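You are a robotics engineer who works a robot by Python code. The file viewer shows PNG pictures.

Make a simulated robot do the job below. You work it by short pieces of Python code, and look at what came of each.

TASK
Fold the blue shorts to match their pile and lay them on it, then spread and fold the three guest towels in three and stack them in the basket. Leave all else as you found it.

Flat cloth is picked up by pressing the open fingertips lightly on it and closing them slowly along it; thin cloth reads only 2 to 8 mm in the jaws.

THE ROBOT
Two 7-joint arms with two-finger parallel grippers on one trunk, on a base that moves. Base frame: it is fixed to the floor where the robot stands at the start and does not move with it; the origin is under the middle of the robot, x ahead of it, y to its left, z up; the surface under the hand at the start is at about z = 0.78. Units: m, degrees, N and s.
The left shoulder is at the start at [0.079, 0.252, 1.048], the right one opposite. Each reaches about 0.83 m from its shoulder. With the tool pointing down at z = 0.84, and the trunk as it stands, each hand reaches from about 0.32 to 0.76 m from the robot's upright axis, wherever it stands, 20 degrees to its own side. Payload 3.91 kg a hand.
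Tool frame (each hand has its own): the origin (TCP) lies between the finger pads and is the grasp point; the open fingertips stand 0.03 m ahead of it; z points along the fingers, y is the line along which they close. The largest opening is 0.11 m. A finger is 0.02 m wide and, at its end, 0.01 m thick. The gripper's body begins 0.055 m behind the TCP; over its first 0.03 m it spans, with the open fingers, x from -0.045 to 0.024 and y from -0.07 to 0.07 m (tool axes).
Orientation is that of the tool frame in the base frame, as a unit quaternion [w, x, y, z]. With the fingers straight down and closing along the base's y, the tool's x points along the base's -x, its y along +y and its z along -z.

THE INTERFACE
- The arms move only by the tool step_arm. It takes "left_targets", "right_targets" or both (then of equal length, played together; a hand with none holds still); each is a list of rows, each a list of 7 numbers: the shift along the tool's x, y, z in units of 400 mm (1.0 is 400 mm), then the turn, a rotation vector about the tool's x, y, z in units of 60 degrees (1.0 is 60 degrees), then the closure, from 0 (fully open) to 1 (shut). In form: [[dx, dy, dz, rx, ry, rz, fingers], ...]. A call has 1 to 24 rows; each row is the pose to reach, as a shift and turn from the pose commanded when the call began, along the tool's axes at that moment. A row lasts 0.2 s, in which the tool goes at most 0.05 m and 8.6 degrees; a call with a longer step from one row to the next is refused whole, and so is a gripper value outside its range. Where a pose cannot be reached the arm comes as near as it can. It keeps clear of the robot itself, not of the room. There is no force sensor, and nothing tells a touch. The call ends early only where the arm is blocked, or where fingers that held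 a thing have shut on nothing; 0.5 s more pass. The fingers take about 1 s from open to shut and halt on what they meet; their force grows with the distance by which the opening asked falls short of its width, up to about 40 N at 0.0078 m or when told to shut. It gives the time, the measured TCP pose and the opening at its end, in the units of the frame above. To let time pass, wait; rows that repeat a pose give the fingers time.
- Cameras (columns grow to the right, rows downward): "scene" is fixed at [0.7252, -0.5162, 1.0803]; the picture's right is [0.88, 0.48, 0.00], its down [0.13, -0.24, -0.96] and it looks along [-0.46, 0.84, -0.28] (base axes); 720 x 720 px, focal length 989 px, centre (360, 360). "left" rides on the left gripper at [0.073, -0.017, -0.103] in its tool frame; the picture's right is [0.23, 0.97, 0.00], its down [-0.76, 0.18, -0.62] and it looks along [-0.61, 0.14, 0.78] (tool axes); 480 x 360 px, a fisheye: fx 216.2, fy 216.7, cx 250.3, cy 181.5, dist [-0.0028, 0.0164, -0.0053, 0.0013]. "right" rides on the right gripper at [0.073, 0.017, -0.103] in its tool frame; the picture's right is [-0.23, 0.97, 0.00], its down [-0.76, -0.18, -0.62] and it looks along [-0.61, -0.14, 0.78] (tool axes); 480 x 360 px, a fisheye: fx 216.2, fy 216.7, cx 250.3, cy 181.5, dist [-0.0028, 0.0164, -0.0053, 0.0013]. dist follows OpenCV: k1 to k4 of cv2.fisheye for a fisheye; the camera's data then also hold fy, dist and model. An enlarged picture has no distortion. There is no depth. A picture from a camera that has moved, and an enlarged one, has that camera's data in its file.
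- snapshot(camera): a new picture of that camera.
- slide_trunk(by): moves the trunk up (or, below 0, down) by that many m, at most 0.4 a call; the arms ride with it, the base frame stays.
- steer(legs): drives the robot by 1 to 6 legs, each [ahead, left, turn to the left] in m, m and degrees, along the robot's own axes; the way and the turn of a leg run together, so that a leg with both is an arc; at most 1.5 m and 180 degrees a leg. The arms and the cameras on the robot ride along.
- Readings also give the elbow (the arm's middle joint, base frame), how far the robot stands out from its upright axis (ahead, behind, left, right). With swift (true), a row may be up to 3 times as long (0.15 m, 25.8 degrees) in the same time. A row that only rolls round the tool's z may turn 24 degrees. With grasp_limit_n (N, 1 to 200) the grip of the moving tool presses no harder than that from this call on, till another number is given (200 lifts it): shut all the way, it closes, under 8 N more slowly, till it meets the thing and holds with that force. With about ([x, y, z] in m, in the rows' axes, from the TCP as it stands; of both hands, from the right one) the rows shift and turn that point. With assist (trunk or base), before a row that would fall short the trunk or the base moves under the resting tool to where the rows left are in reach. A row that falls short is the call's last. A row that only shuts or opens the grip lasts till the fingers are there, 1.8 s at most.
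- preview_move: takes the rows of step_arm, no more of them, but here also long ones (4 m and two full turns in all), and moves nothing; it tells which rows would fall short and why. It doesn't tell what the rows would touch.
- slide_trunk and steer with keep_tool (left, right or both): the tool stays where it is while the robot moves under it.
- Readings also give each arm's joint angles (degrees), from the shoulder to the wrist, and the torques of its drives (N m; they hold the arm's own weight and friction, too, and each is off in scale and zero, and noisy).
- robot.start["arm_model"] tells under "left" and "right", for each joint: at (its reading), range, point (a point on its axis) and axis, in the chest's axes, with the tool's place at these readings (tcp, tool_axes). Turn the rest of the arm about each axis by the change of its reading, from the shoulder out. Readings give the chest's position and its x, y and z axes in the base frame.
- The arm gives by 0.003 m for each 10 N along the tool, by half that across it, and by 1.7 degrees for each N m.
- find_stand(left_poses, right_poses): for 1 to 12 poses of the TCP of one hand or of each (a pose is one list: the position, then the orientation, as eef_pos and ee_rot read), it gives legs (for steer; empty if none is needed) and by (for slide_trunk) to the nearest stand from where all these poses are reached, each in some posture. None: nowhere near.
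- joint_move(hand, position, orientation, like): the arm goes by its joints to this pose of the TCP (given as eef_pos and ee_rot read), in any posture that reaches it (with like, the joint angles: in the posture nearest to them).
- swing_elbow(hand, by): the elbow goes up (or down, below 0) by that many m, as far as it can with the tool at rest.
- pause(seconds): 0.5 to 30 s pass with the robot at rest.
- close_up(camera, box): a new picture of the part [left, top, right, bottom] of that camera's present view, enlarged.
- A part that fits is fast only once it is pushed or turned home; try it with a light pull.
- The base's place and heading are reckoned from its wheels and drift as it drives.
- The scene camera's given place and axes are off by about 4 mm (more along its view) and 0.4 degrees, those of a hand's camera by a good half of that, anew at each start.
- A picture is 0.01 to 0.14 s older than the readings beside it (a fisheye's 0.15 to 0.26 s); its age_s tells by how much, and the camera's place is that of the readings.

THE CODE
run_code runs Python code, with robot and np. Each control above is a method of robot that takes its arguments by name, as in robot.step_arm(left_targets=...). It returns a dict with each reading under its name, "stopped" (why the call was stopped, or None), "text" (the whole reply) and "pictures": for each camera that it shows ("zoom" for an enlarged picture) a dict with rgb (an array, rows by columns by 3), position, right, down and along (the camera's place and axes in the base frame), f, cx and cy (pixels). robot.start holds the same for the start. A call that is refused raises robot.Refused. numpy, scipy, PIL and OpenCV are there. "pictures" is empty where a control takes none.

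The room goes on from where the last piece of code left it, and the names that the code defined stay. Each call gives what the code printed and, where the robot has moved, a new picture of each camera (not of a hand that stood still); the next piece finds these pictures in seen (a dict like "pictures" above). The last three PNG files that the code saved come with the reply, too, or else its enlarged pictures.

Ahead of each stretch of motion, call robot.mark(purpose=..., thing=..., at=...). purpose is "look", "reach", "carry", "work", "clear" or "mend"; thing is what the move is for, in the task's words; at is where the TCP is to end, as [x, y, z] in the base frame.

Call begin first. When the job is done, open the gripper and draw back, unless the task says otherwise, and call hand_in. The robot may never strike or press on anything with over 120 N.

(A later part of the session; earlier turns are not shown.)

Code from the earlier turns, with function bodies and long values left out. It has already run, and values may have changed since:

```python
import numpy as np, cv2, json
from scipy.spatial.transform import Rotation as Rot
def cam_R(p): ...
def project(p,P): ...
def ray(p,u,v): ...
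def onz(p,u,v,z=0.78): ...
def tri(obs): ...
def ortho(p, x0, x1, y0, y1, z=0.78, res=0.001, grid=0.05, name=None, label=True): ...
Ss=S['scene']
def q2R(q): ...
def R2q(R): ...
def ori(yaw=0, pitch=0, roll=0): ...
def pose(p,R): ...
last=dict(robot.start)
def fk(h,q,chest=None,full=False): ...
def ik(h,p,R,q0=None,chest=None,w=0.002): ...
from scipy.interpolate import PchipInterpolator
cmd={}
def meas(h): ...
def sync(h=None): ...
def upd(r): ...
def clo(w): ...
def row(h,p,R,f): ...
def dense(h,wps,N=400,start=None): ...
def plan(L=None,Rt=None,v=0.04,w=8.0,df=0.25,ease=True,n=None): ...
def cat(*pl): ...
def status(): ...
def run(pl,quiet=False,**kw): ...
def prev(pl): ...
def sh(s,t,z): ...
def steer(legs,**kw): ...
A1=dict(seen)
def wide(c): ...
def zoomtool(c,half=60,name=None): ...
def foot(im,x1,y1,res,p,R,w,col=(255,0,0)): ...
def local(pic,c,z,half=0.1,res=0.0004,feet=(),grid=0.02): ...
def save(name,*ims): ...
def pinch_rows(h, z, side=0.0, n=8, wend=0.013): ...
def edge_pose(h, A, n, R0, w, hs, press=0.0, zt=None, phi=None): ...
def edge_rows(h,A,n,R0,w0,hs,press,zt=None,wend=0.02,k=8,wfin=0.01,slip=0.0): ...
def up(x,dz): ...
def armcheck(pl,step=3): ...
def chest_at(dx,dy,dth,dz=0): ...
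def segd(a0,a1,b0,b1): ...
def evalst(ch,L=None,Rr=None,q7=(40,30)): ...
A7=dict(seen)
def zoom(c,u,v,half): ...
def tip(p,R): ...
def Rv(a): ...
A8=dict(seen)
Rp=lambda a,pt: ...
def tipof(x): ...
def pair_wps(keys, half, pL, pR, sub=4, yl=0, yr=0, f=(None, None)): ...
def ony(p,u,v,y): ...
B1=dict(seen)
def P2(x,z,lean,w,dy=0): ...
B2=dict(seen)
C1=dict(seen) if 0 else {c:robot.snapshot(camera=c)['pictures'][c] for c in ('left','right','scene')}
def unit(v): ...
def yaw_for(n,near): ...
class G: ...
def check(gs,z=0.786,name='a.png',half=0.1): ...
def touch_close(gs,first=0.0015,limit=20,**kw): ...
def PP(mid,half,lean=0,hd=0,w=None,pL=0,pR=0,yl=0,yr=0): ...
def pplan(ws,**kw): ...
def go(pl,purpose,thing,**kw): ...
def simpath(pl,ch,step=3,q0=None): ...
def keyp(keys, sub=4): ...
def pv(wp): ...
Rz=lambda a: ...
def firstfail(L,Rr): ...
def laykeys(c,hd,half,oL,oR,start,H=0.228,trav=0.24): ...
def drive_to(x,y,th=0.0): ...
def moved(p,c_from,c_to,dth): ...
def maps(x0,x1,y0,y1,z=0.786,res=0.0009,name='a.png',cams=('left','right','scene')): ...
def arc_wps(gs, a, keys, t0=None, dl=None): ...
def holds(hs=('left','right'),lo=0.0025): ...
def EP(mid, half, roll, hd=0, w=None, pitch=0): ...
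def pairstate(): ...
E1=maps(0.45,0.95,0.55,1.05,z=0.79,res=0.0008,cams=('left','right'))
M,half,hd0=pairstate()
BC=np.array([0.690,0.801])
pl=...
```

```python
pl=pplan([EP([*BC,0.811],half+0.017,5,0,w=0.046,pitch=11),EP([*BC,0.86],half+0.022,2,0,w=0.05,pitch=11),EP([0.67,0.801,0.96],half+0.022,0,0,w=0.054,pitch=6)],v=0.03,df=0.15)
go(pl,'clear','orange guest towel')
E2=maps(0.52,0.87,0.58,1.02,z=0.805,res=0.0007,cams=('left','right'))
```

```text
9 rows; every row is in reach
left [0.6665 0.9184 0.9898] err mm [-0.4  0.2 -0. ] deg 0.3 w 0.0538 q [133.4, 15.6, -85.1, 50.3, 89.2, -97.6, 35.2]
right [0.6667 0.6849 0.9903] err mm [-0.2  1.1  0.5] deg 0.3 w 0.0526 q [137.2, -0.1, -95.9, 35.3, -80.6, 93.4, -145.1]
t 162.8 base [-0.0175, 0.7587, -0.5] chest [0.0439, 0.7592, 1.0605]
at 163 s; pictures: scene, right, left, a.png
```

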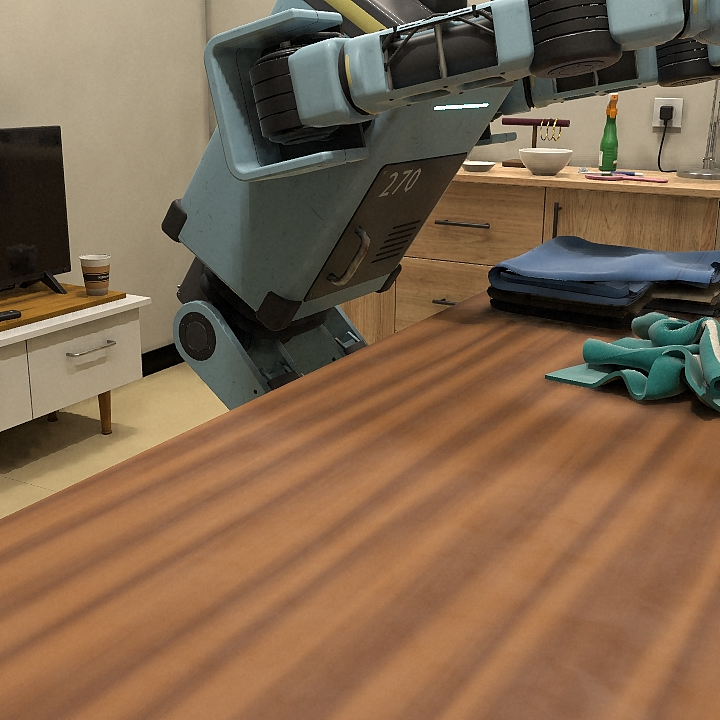

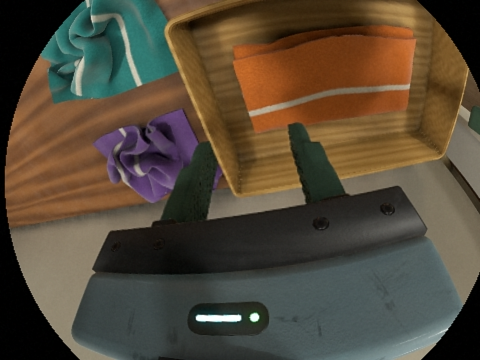

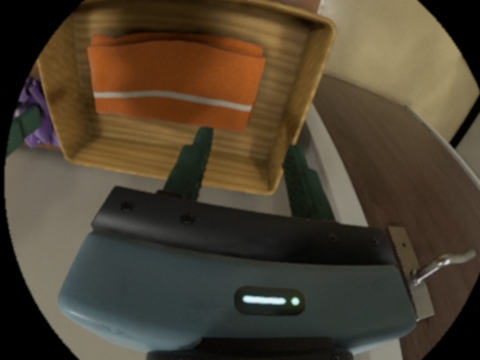

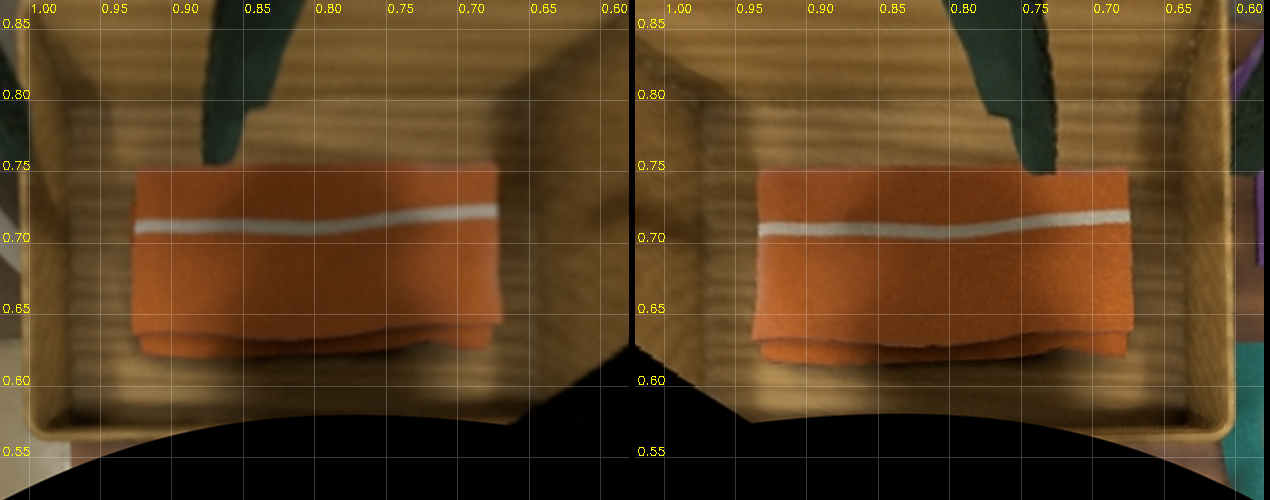

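```python
print('T2',tri([(A8['right'],233,74),(C1['right'],367,97)]),'T1',tri([(A8['right'],241,188),(C1['right'],265,86),(Ss,546,378)]))
save('a.png',cv2.resize(A8['right']['rgb'][50:220,60:260],None,fx=4,fy=4,interpolation=cv2.INTER_CUBIC),cv2.resize(A7['right']['rgb'][55:185,60:200],None,fx=5,fy=5,interpolation=cv2.INTER_CUBIC))
zt2=zoom('right',95,60,58); zp2=zoom('right',155,155,62)
save('b.png',zt2['rgb'],zp2['rgb'],cv2.resize(zoom('scene',660,370,60)['rgb'],(480,480)))
```

```text
T2 (array([0.59115776, 0.36339898, 0.8069741 ]), array([0.0091, 0.0091])) T1 (array([0.42783152, 0.41241054, 0.78367122]), array([0.0065, 0.0064, 0.0005]))
at 163 s; pictures: a.png, b.png
```

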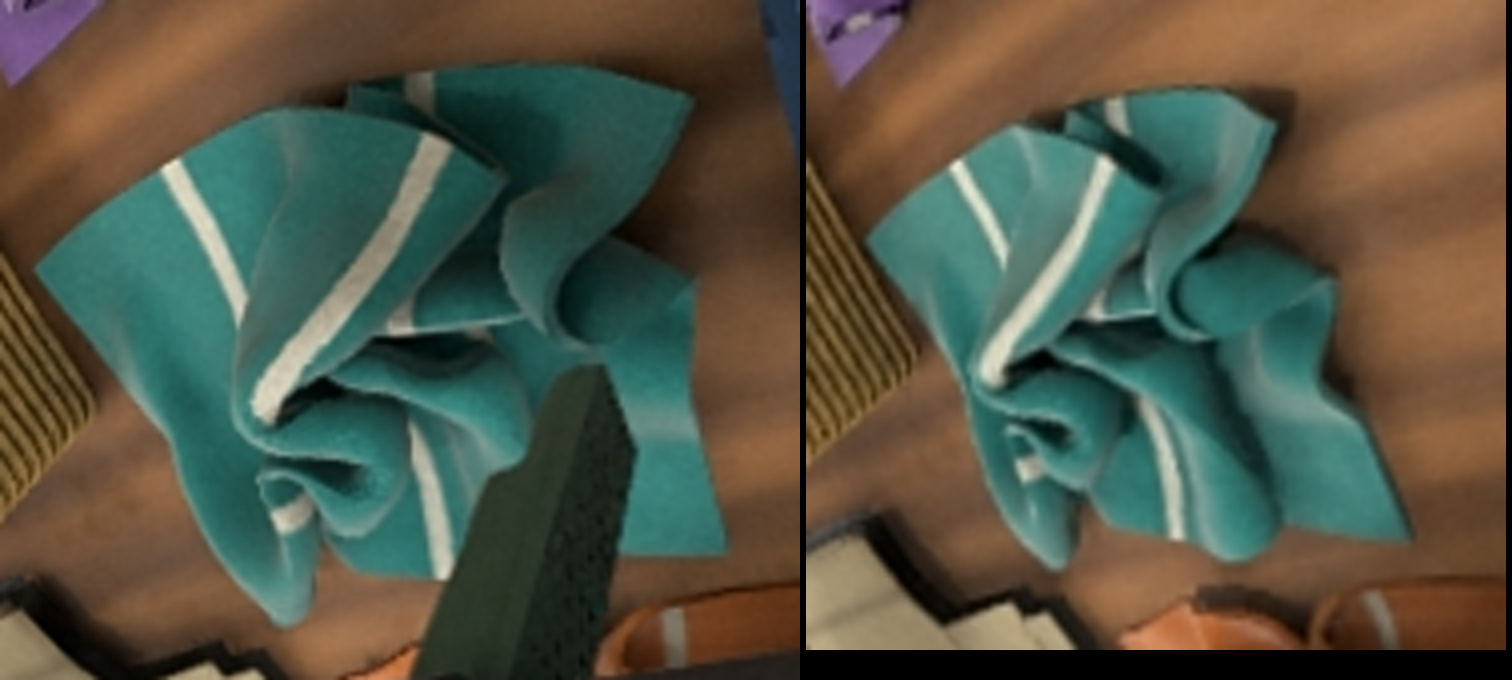

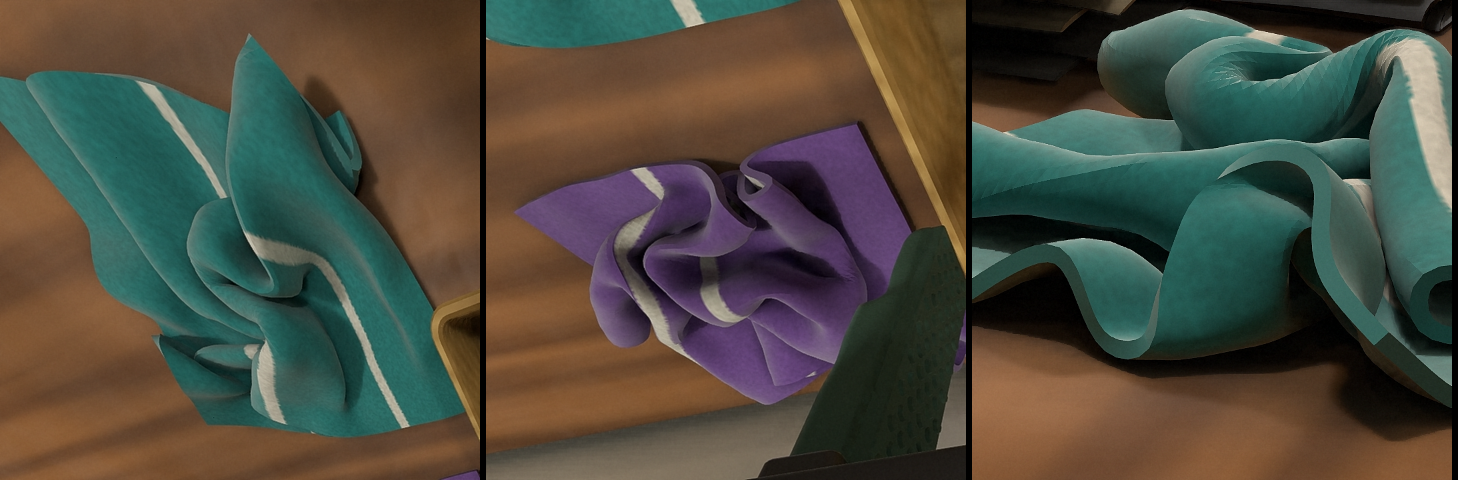

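```python
robot.mark(purpose='reach',thing='teal guest towel',at=[0.45,0.42,0.815])
drive_to(-0.015,0.43,0.0)
gl=G('left',[0.428,0.412],[0.986,-0.165],[0,1],0,ins=0.02,pitch=8)
RT2=Rot.from_euler('y',5,degrees=True)*ori(-90)
pl=plan([up(gl.e,0.07)],[(tip([0.597,0.375,0.865],RT2),RT2,clo(0.06))],v=0.04)
go(pl,'reach','teal guest towel')
```

```text
left [0.6672 0.5905 0.99  ] err mm [0. 0. 0.] deg 0.0 w 0.0538 q [133.4, 15.6, -85.1, 50.2, 89.1, -97.6, 35.1]
right [0.6655 0.3566 0.9901] err mm [0. 0. 0.] deg 0.0 w 0.0526 q [137.2, -0.2, -95.9, 35.3, -80.6, 93.4, -145.1]
t 166.5 base [-0.0245, 0.4395, -1.0] chest [0.0434, 0.435, 1.0606]
13 rows; every row is in reach
left [0.4449 0.4192 0.8835] err mm [-0.2  0.7 -0.7] deg 0.2 w 0.0538 q [125.2, 11.7, -88.7, 102.6, 84.0, -93.7, 81.9]
right [0.6    0.3754 0.895 ] err mm [0.4 0.4 0.1] deg 0.3 w 0.0585 q [130.8, 6.8, -99.0, 56.3, -75.5, 91.1, -42.3]
t 169.6 base [-0.0245, 0.4393, -1.0] chest [0.0433, 0.4351, 1.0607]
at 170 s; pictures: scene, right, left
```

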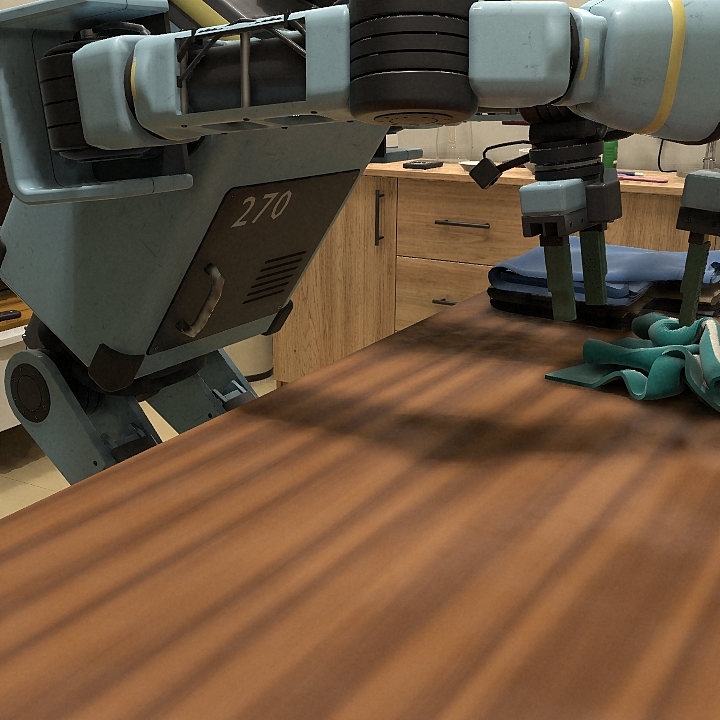

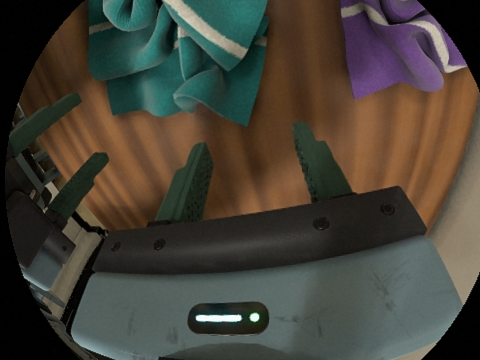

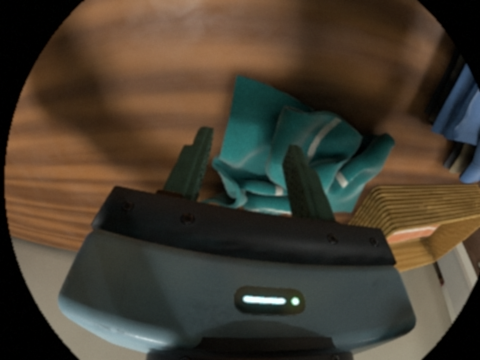

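```python
F1=dict(seen)
zr_=zoom('right',225,100,45); zl_=zoom('left',230,180,40); zs_=zoom('scene',680,390,40)
save('a.png',zr_['rgb'],zl_['rgb'],cv2.resize(zs_['rgb'],(480,480)))
save('b.png',local(F1['left'],gl.A,0.786,half=0.1,feet=gl.feet()),local(F1['right'],[0.59,0.40],0.80,half=0.1))
```

```text
at 170 s; pictures: a.png, b.png
```

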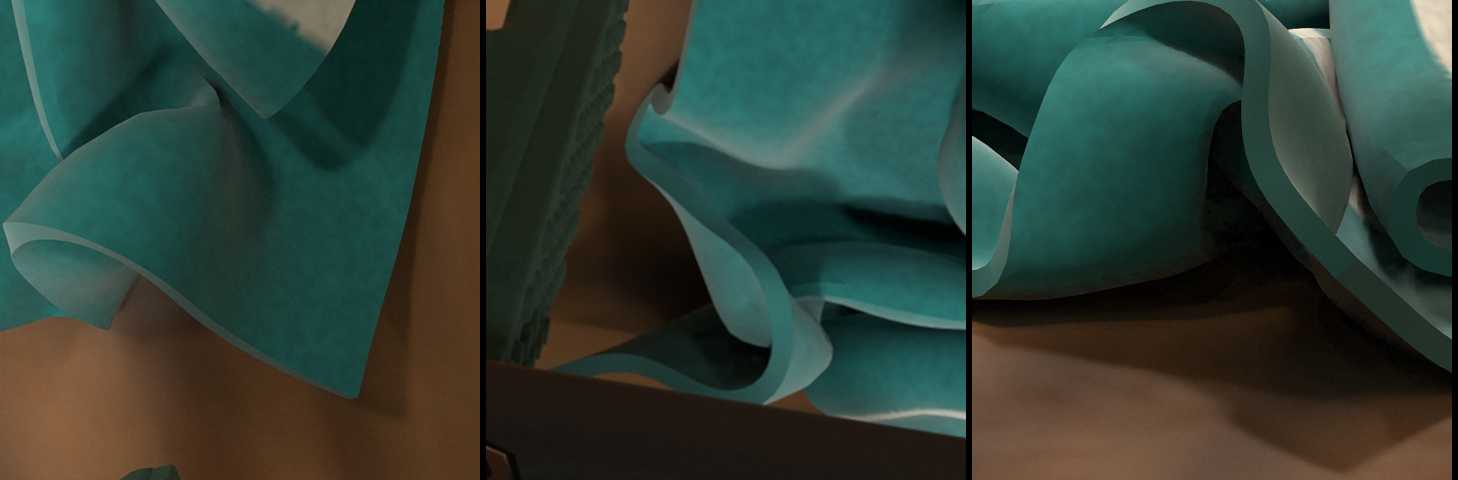

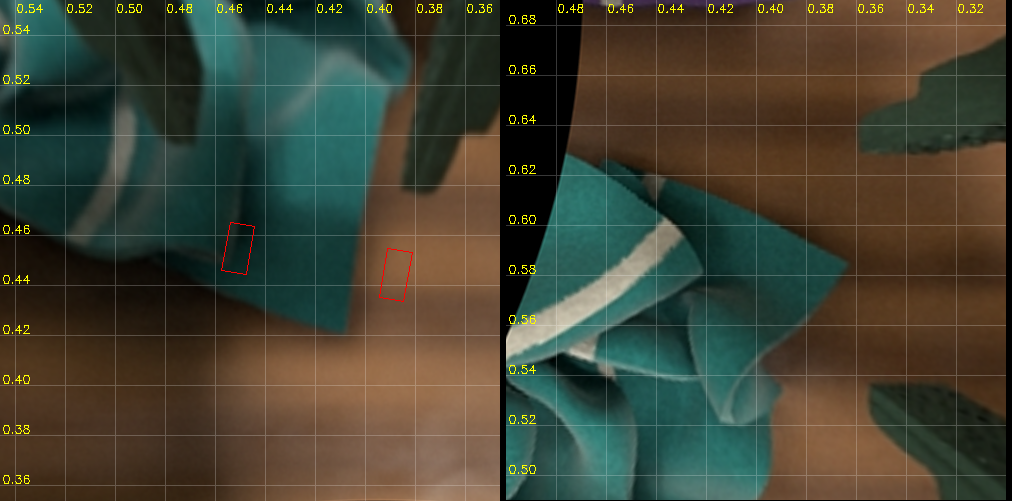

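```python
T2,res=tri([(zr_,356,398),(zs_,378*1.5,275*1.5)]); print('T2',T2,res)
print('wave top',tri([(zr_,5,225),(zs_,210*1.5,3*1.5),(zl_,783-486,325)]))
print('edge mid',tri([(zr_,140,265),(zs_,285*1.5,150*1.5)]))
print('T2 via A8',tri([(zr_,356,398),(A8['right'],233,74)]))
```

```text
T2 [0.5872167  0.36435601 0.80390396] [0.0012 0.0012]
wave top (array([0.54262482, 0.41743919, 0.82618414]), array([0.0059, 0.0081, 0.0052]))
edge mid (array([0.55983354, 0.40413185, 0.81178456]), array([0.0072, 0.0072]))
T2 via A8 (array([0.5836337 , 0.35783632, 0.78957244]), array([0.0006, 0.0006]))
at 170 s; pictures: none, as the robot has not moved
```

```python
gl=G('left',[0.421,0.407],[0.987,-0.16],[0,1],0,ins=0.018,depth=0.028,w0=0.046,pitch=6)
RT2=Rot.from_euler('y',3,degrees=True)*ori(-90); tT2=np.array([0.583,0.388,0.789])
pl=plan([up(gl.e,0.03),up(gl.e,0.008),up(gl.e,-0.0005)],[(tip(tT2+[0,0,0.04],RT2),RT2,clo(0.056)),(tip(tT2+[0,0,0.012],RT2),),(tip(tT2,RT2),)],v=0.014)
go(pl,'reach','teal guest towel')
save('a.png',zoomtool('left',70)['rgb'],zoomtool('right',70)['rgb'],cv2.resize(zoom('scene',620,370,100)['rgb'],(480,480)))
```

```text
7 rows; every row is in reach
left [0.436  0.4077 0.8153] err mm [-0.1  0.2  1.8] deg 0.3 w 0.0446 q [119.8, 9.0, -94.4, 100.2, 79.5, -89.2, 83.0]
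right [0.5848 0.3881 0.819 ] err mm [0.2 0.1 0. ] deg 0.3 w 0.0557 q [125.7, 7.4, -103.3, 62.6, -79.3, 81.9, -37.1]
t 171.4 base [-0.0245, 0.4394, -1.0] chest [0.043, 0.4353, 1.0604]
at 171 s; pictures: scene, right, left, a.png
```

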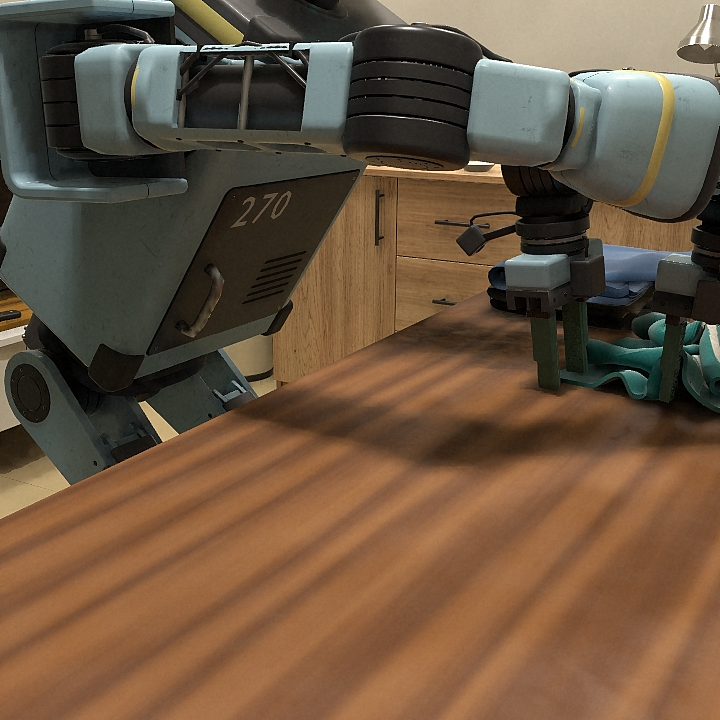

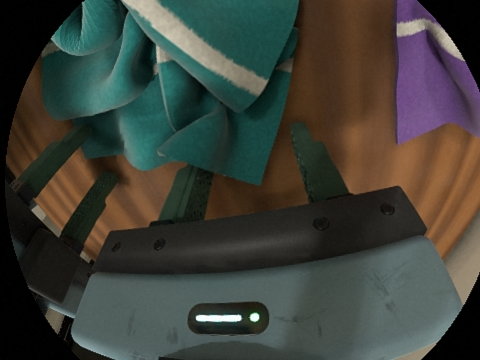

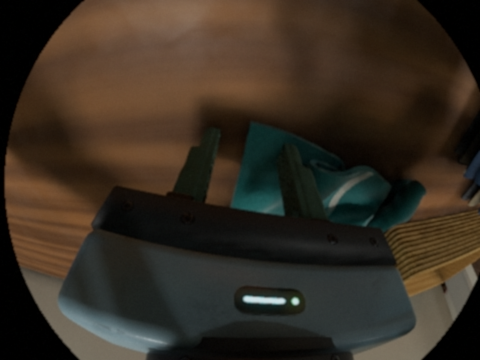

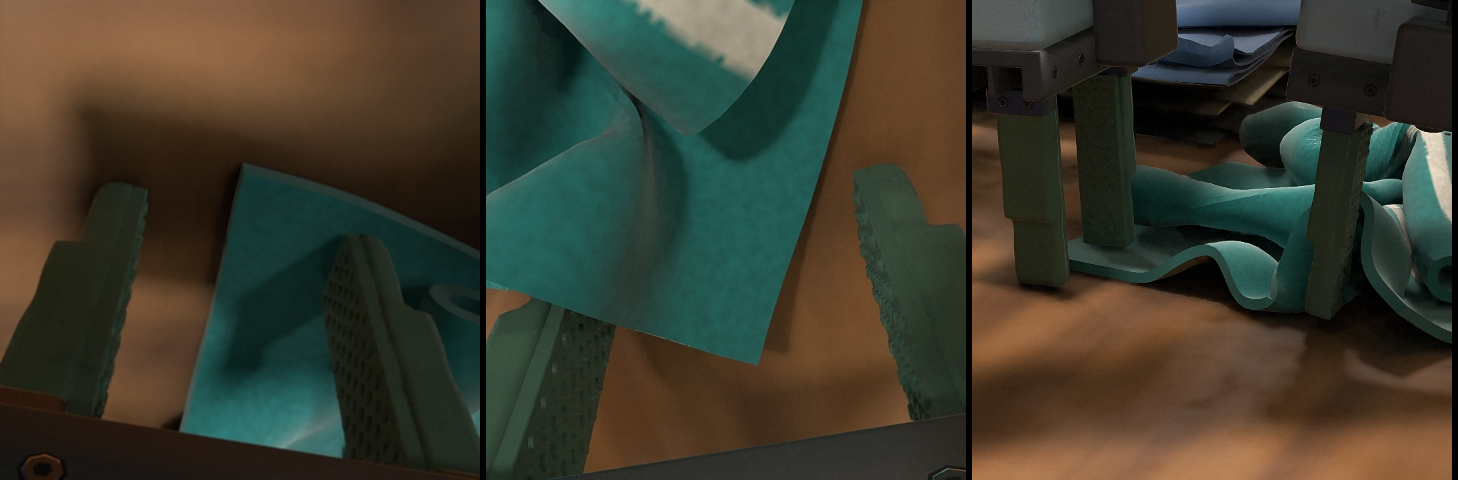

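```python
robot.mark(purpose='reach',thing='teal guest towel',at=[0.438,0.424,0.814])
Lr=gl.rows(0.0,k=7,wend=0.016,wfin=0.008,slip=0.0)
p,R,_=cmd['right']; Rr=[(p+np.array([0.004,0.002,0])*(i+1)/7,R,clo(w)) for i,w in enumerate(np.linspace(0.056,0.016,8)[1:])]; Rr+=[(Rr[-1][0],R,1.0)]*2
run({'left':Lr,'right':Rr},grasp_limit_n=20)
save('a.png',zoomtool('left',70)['rgb'],zoomtool('right',70)['rgb'],cv2.resize(zoom('scene',620,370,100)['rgb'],(480,480)))
```

```text
left [0.4387 0.4249 0.8147] err mm [-0.1  1.1  1.3] deg 0.3 w 0.0042 q [120.8, 9.1, -95.9, 100.5, 79.5, -92.5, 83.0]
right [0.5889 0.39   0.819 ] err mm [0.3 0.  0. ] deg 0.3 w 0.0034 q [125.6, 6.6, -103.2, 61.0, -79.2, 82.0, -37.9]
t 173.6 base [-0.0245, 0.4394, -1.0] chest [0.0432, 0.4349, 1.0603]
at 174 s; pictures: scene, right, left, a.png
```

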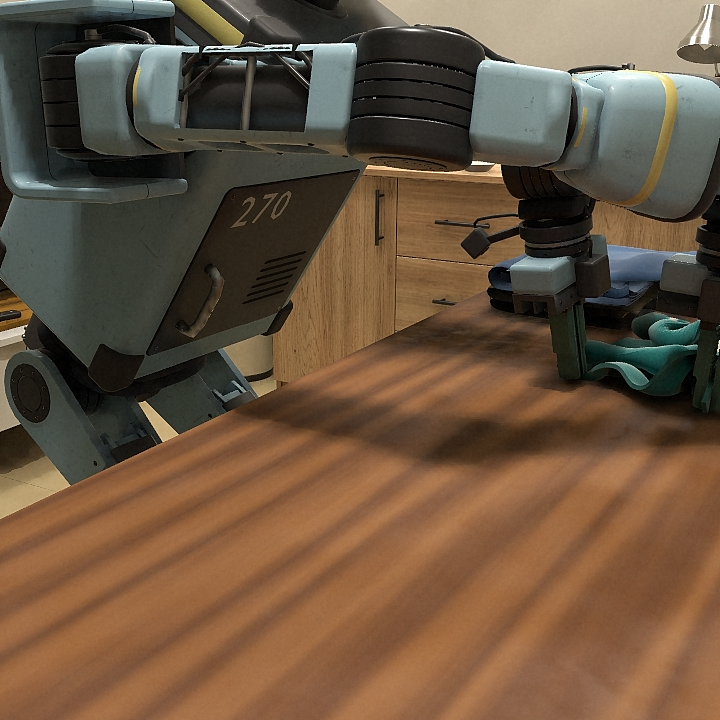

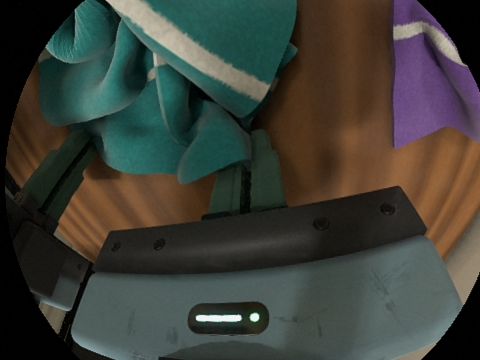

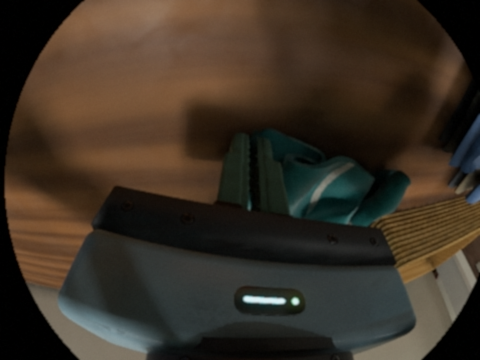

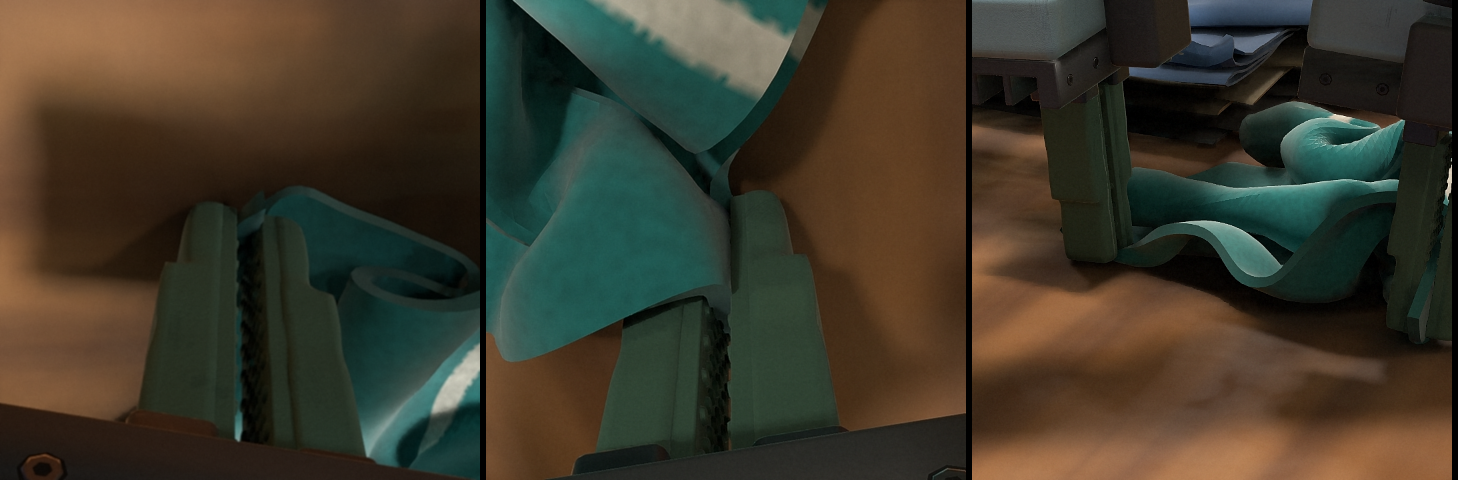

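```python
def keyq(keys,sub=4):
    # rows: x,y,z,half,lean,heading,left outward,right outward,yl,yr
    K=np.array(keys,float); d=np.r_[0,np.cumsum(np.maximum(np.linalg.norm(np.diff(K[:,:3],axis=0),axis=1)/0.04,np.abs(np.diff(K[:,5]))/8)+1e-3)]
    Q=PchipInterpolator(d,K)(np.interp(np.linspace(0,len(K)-1,(len(K)-1)*sub+1),np.arange(len(K)),d))[1:]
    return [PP(k[:3],k[3],k[4],k[5],pL=-k[6],pR=k[7],yl=k[8],yr=k[9]) for k in Q]
M,half,hd0=pairstate(); print(M,half,hd0)
bx,by,_=last['robot x, y, heading']
K=[[*M,half,3,hd0,-6,0,6,-hd0],[0.515,0.41,0.88,0.083,2,62,-6,0,3,-58],[0.575,0.42,1.04,0.092,18,27,-6,3,0,-22],[bx+0.67,0.425,1.185,0.095,45,0,-6,6,0,0]]
pl=pplan(keyq(K),v=0.035,w=7.5); simpath(pl,None,4)
go(pl,'work','teal guest towel')
```

```text
[0.51480806 0.40892871 0.78646478] 0.07463224751875445 75.30779411369375
0  l [121  12 -94 103  80 -91  81] e0 r [ 127    9 -103   65  -80   80  -37] e0 gap 0.153
4  l [130  20 -82 106  92 -97  52] e0 r [138  15 -97  70 -76  88 -42] e0 gap 0.182
8  l [ 141   21  -80   93   90 -103   11] e0 r [147  19 -94  71 -79  87 -43] e0 gap 0.189
12  l [149  21 -80  81  80 -94 -25] e0 r [157  18 -95  74 -91  85 -36] e0 gap 0.190
14  l [150  22 -79  78  76 -86 -35] e0 r [161  16 -97  73 -97  84 -32] e0 gap 0.189
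15 rows; every row is in reach
left [0.624  0.5231 1.2062] err mm [-0.4 -0.   0.1] deg 0.4 w 0.0036 q [150.7, 21.7, -79.7, 77.9, 76.5, -86.0, -34.6]
right [0.6238 0.3331 1.2067] err mm [-0.6 -0.   0.6] deg 0.4 w 0.0032 q [157.4, 16.4, -90.6, 73.6, -102.0, 88.1, -32.9]
t 177.3 base [-0.0245, 0.4393, -1.0] chest [0.0435, 0.4349, 1.0603]
at 178 s; pictures: scene, right, left
```

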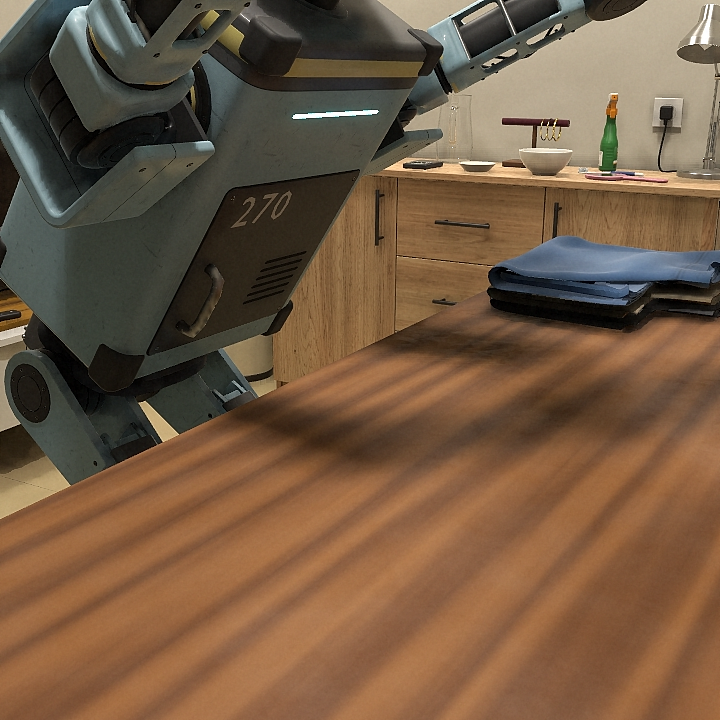

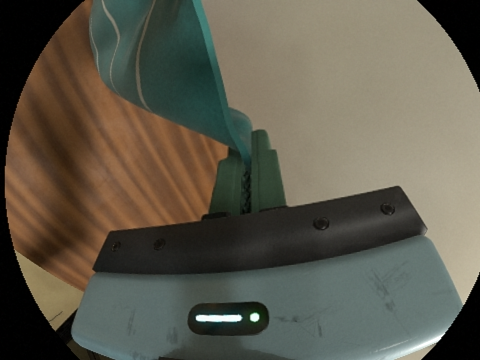

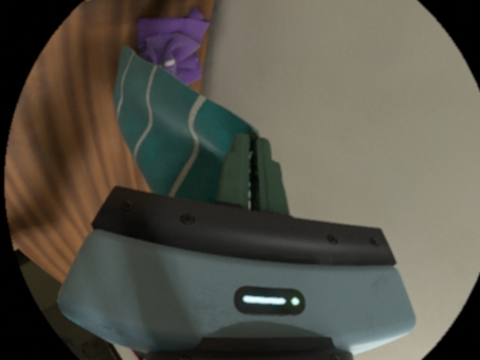

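```python
robot.mark(purpose='carry',thing='teal guest towel',at=[0.32,0.22,0.83])
drive_to(-0.02,0.125,0.0)
bx,by,_=last['robot x, y, heading']; M,half,hd0=pairstate(); print(M,half,hd0)
yc=by-0.005
K=[[*M,half,45,hd0,-6,6,0,0],[bx+0.69,yc,1.152,0.097,45,0,-6,8,0,0],[bx+0.635,yc,1.115,0.098,40,0,-5,8,0,0],[bx+0.49,yc,0.965,0.099,24,0,-3,5,0,0],[bx+0.345,yc,0.798,0.099,8,0,0,0,0,0]]
pl=pplan(keyq(K),v=0.033,w=7.5); simpath(pl,None,5)
go(pl,'work','teal guest towel')
```

```text
left [0.6286 0.2302 1.2063] err mm [0. 0. 0.] deg 0.0 w 0.0036 q [150.6, 21.8, -79.5, 77.8, 76.7, -85.9, -35.2]
right [0.6309 0.0402 1.2062] err mm [0. 0. 0.] deg 0.0 w 0.0032 q [157.3, 16.3, -90.6, 73.6, -101.9, 88.1, -32.9]
t 181.9 base [-0.0147, 0.1328, -0.4] chest [0.0491, 0.1344, 1.0603]
[0.65090971 0.13233567 1.18517735] 0.0950249159437223 0.7236769000353963
0  l [149  21 -80  76  76 -84 -36] e0 r [ 156   16  -92   72 -103   87  -33] e0 gap 0.187
5  l [145  30 -82 103  81 -90 -18] e0 r [153  25 -93 100 -97  93 -15] e0 gap 0.185
10  l [137  33 -87 124  84 -90   1] e0 r [145  31 -96 123 -92  89   2] e0 gap 0.191
15  l [124  31 -96 138  78 -88  18] e0 r [ 131   32 -103  139 -100   82   18] e0 gap 0.197
16  l [123  30 -97 138  77 -88  19] e0 r [ 130   31 -104  140 -102   81   19] e0 gap 0.198
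17 rows; every row is in reach
left [0.3259 0.2264 0.8279] err mm [-0.2 -0.4  0.2] deg 0.2 w 0.0036 q [121.9, 30.1, -96.2, 138.3, 76.9, -88.8, 18.8]
right [0.3265 0.0285 0.8286] err mm [ 0.4 -0.3  0.9] deg 0.3 w 0.0032 q [128.3, 31.8, -102.3, 139.6, -102.0, 82.6, 18.7]
t 186.6 base [-0.0146, 0.1325, -0.4] chest [0.0493, 0.1335, 1.0598]
at 187 s; pictures: scene, right, left
```

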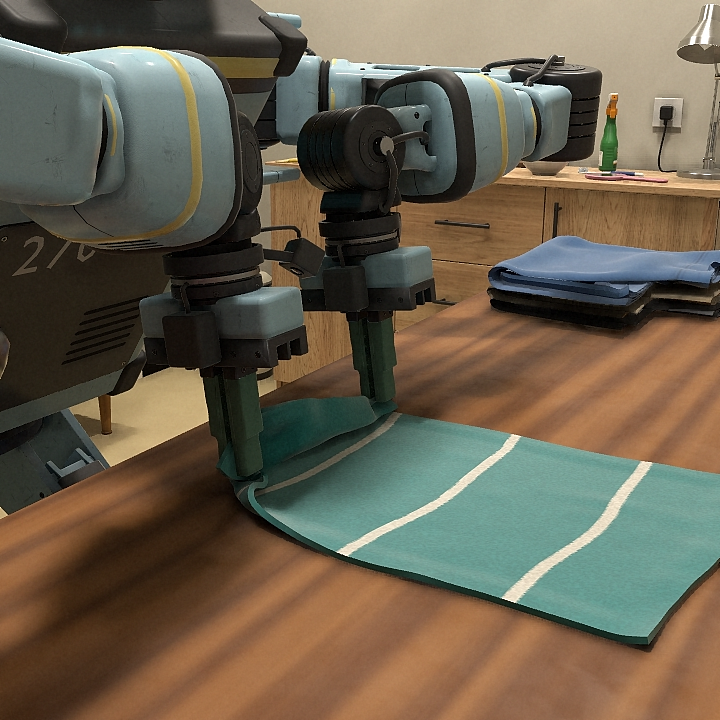

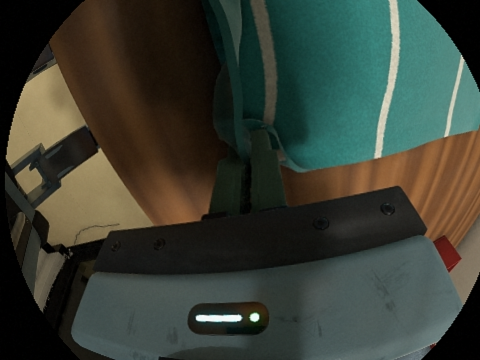

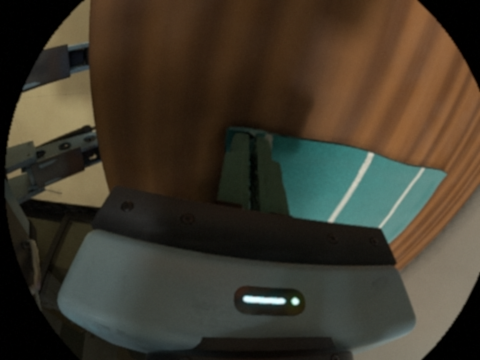

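```python
ws=[PP([bx+0.322,yc,0.803],0.101,2,0,w=0.05),PP([bx+0.31,yc,0.85],0.103,-2,0,w=0.054),PP([0.45,yc,0.90],0.105,0,0,w=0.054),PP([0.60,yc,0.885],0.105,0,0,w=0.054)]
go(pplan(ws,v=0.04,df=0.17),'clear','teal guest towel')
F2=maps(0.25,0.78,-0.08,0.34)
```

```text
13 rows; every row is in reach
left [0.5995 0.2321 0.9152] err mm [-0.5 -0.7  0.2] deg 0.3 w 0.0524 q [128.0, 18.0, -88.5, 70.6, 93.5, -94.3, -37.2]
right [0.6007 0.0237 0.9149] err mm [ 0.7  0.9 -0.1] deg 0.1 w 0.053 q [131.8, 18.8, -95.0, 70.8, -81.4, 90.8, -38.5]
t 190.3 base [-0.0147, 0.1325, -0.4] chest [0.0492, 0.1335, 1.0605]
at 190 s; pictures: scene, right, left, a.png
```

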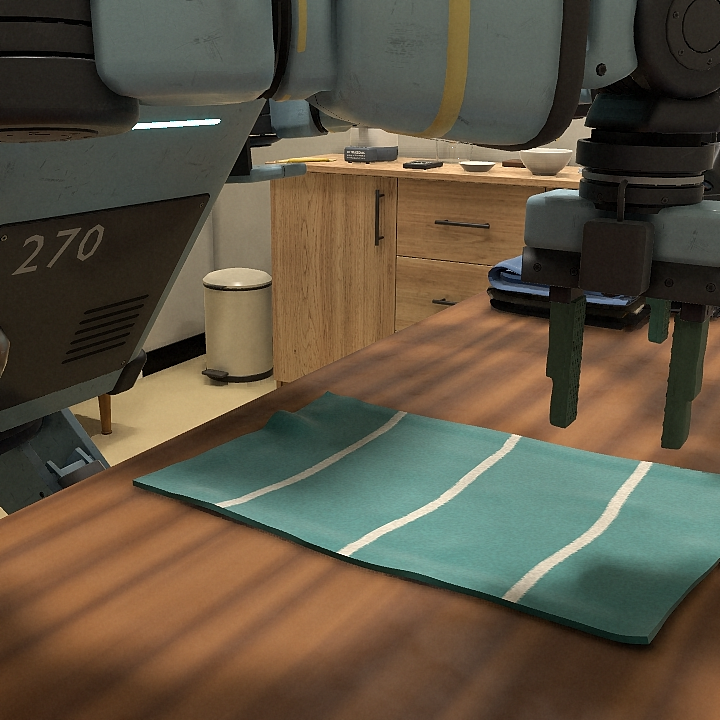

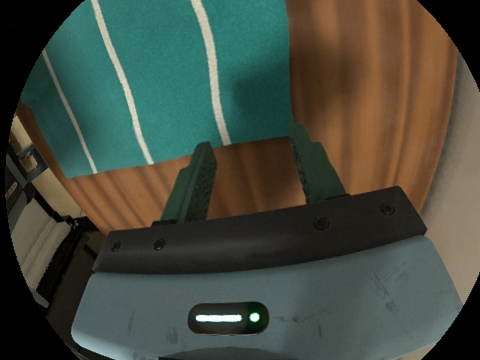

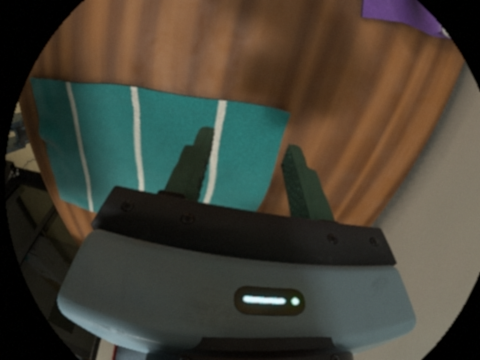

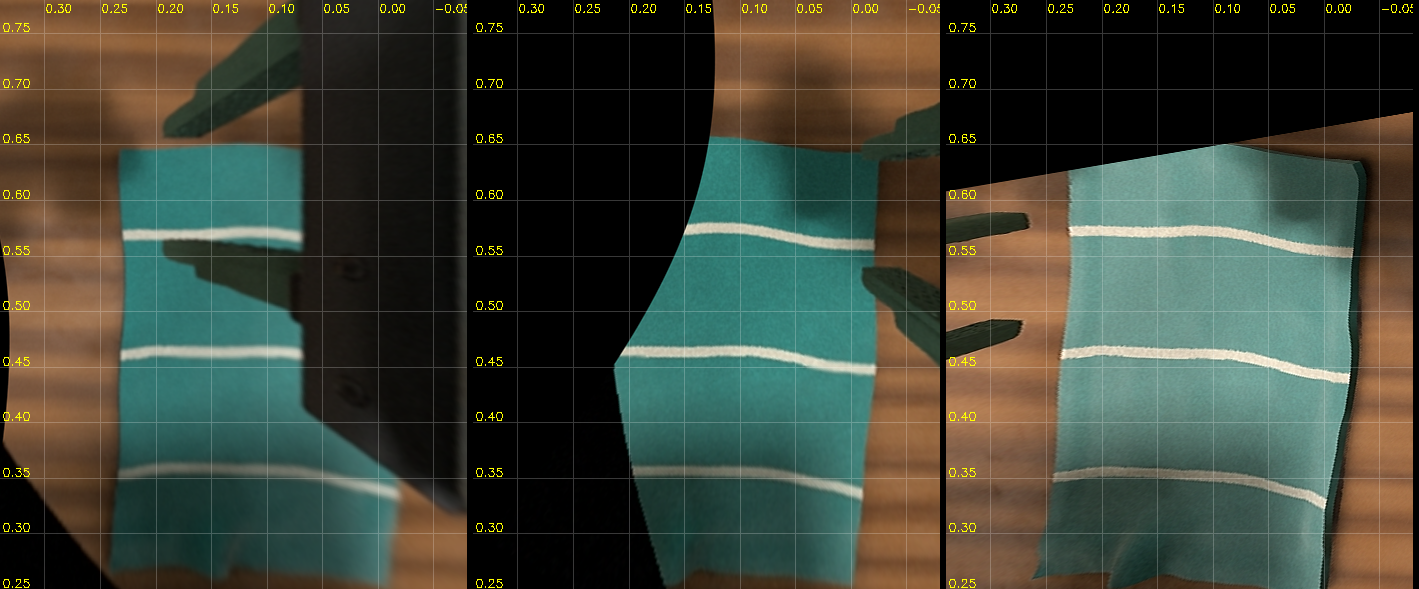

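```python
gl=G('left',[0.646,0.233],[0.01,-1],[-1,0],-90,ins=0.022); gr=G('right',[0.641,-0.025],[0.05,1],[-1,0],-90,ins=0.022)
go(plan([up(gl.e,0.025)],[up(gr.e,0.025)],v=0.03),'reach','teal guest towel'); check([gl,gr])
```

```text
4 rows; every row is in reach
left [0.6368 0.2096 0.8382] err mm [-0.2 -1.3  0. ] deg 0.3 w 0.0524 q [120.6, 6.7, -89.6, 48.7, 90.6, -91.0, -47.6]
right [ 0.633  -0.0019  0.8402] err mm [ 0.1  0.7 -0.5] deg 0.3 w 0.053 q [124.2, 15.8, -96.8, 57.1, -83.0, 87.7, -46.6]
t 191.7 base [-0.0147, 0.1326, -0.4] chest [0.0491, 0.1336, 1.0605]
at 192 s; pictures: scene, right, left, a.png
```

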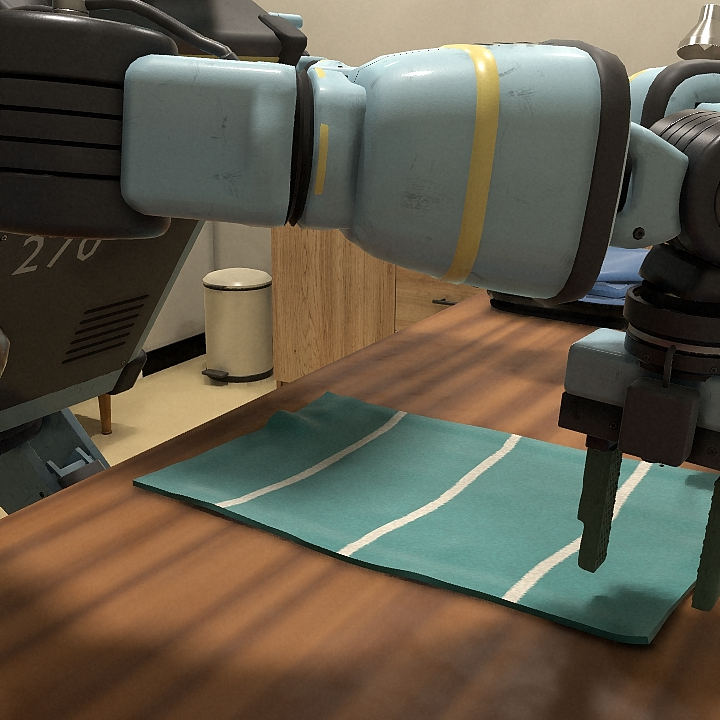

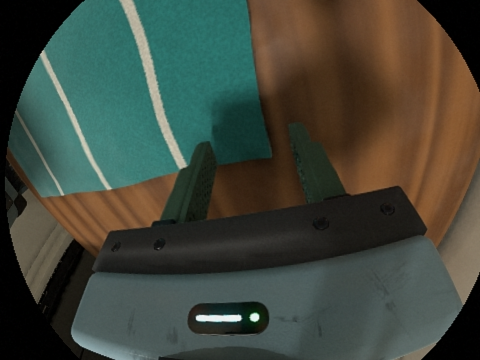

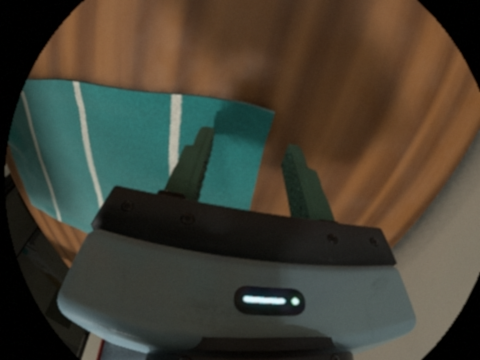

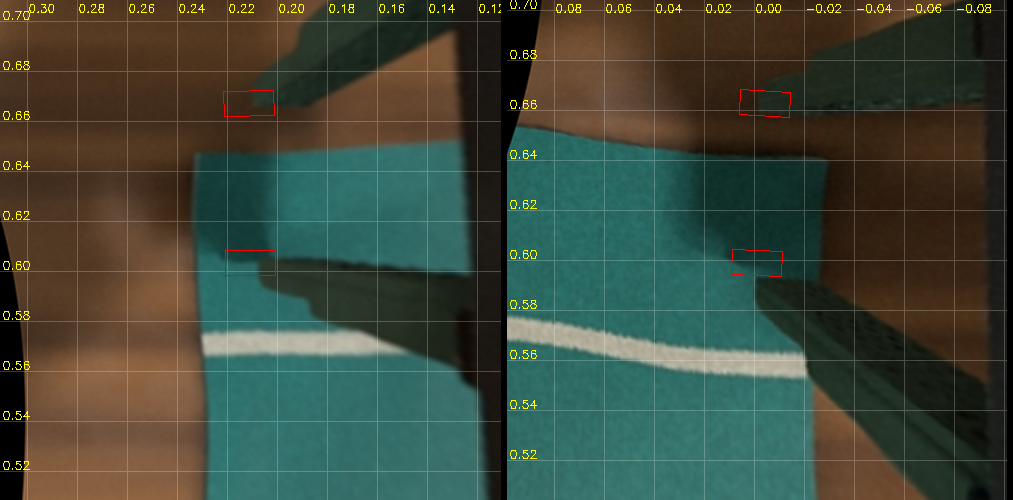

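```python
robot.mark(purpose='reach',thing='teal guest towel',at=[float(x) for x in gl.e[0]])
touch_close([gl,gr],first=0.0008)
if holds():
    aa=unit([-1,0.012]); T0={h:tipof(cmd[h]) for h in cmd}
    W=arc_wps([gl,gr],aa,[(0.012,0.045,4),(0.068,0.088,-8),(0.128,0.066,-22),(0.163,0.022,-30)],T0)
    go(plan(W['left'],W['right'],v=0.024,w=6),'work','teal guest towel')
```

```text
left give mm 1.0 (free 0.0) press 1.0
right give mm 1.5 (free -0.5) press 0.5
left [0.6181 0.2091 0.8141] err mm [-1.2 -1.6  2.4] deg 0.3 w 0.0072 q [117.7, 6.1, -88.7, 47.4, 91.6, -93.8, -48.1]
right [ 0.615  -0.0009  0.8161] err mm [-0.2  0.8  1.4] deg 0.3 w 0.0047 q [121.5, 15.5, -96.8, 56.6, -81.3, 89.5, -46.6]
t 195.2 base [-0.0147, 0.1325, -0.4] chest [0.0483, 0.1333, 1.0607]
12 rows; every row is in reach
left [0.436  0.2119 0.8298] err mm [-0.7 -0.9 -0.2] deg 0.1 w 0.0057 q [122.1, 28.3, -100.3, 129.3, 53.2, -88.6, 14.8]
right [0.4324 0.0015 0.8324] err mm [-0.2  0.8 -0.1] deg 0.3 w 0.0034 q [127.7, 37.3, -106.2, 134.6, -126.4, 83.7, 15.1]
t 198.2 base [-0.0146, 0.1326, -0.4] chest [0.0492, 0.1335, 1.0608]
at 198 s; pictures: scene, right, left
```

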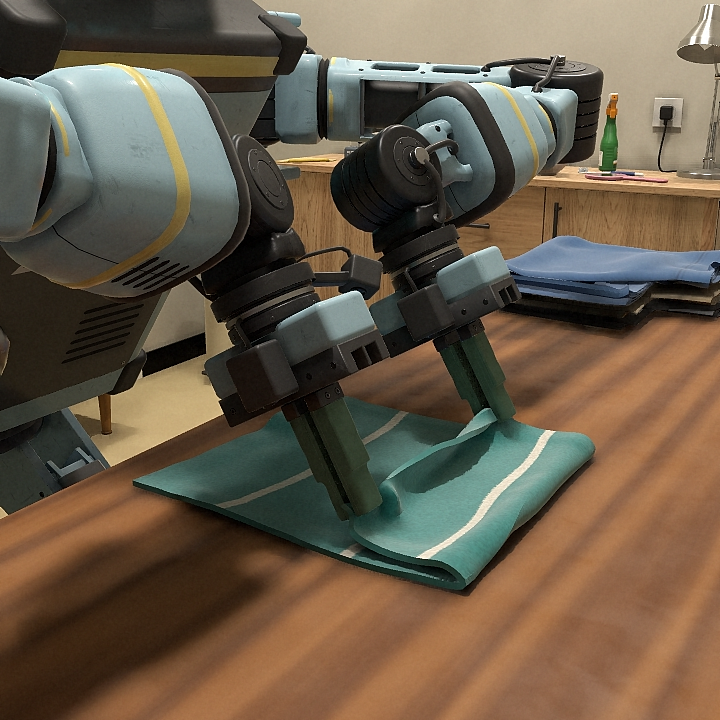

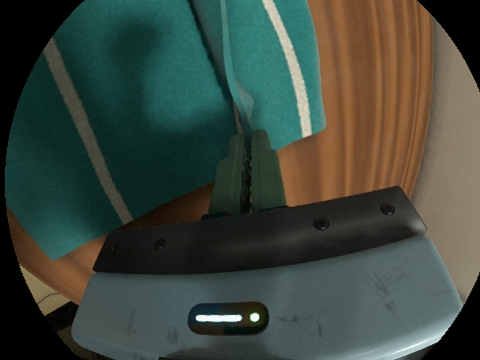

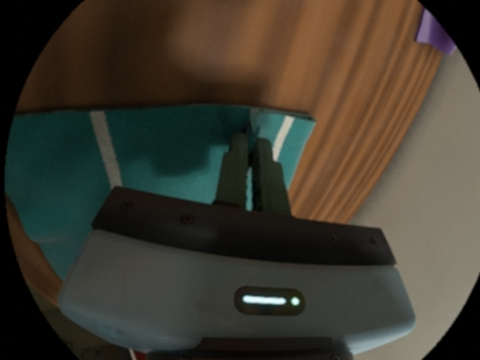

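```python
W=arc_wps([gl,gr],aa,[(0.180,0.026,-25,0.036),(0.215,0.030,-15,0.045),(0.255,0.085,-4,0.054)],T0)
go(plan(W['left'],W['right'],v=0.025,w=7,df=0.17),'clear','teal guest towel')
robot.mark(purpose='reach',thing='teal guest towel',at=[0.28,0.22,0.815])
steer([[-0.065,-0.015,0]])
F3=maps(0.2,0.62,-0.08,0.34,res=0.0008)
```

```text
8 rows; every row is in reach
left [0.3568 0.2129 0.8974] err mm [-0.8 -0.9  0.5] deg 0.1 w 0.0536 q [126.6, 29.1, -86.4, 129.4, 92.0, -92.7, 11.0]
right [0.3533 0.0017 0.8996] err mm [-0.2  0.1  0.2] deg 0.3 w 0.0545 q [134.1, 39.4, -93.4, 134.9, -85.4, 86.7, 7.9]
t 200.3 base [-0.0147, 0.1325, -0.4] chest [0.0489, 0.1333, 1.0621]
left [0.2929 0.199  0.8969] err mm [0. 0. 0.] deg 0.0 w 0.0536 q [126.6, 29.1, -86.5, 129.4, 91.9, -92.7, 11.0]
right [ 0.2894 -0.0118  0.8991] err mm [0. 0. 0.] deg 0.0 w 0.0545 q [134.0, 39.2, -93.5, 134.7, -85.3, 86.8, 7.9]
t 201.8 base [-0.0775, 0.1185, -0.2] chest [-0.0152, 0.1192, 1.0621]
at 202 s; pictures: scene, right, left, a.png
```

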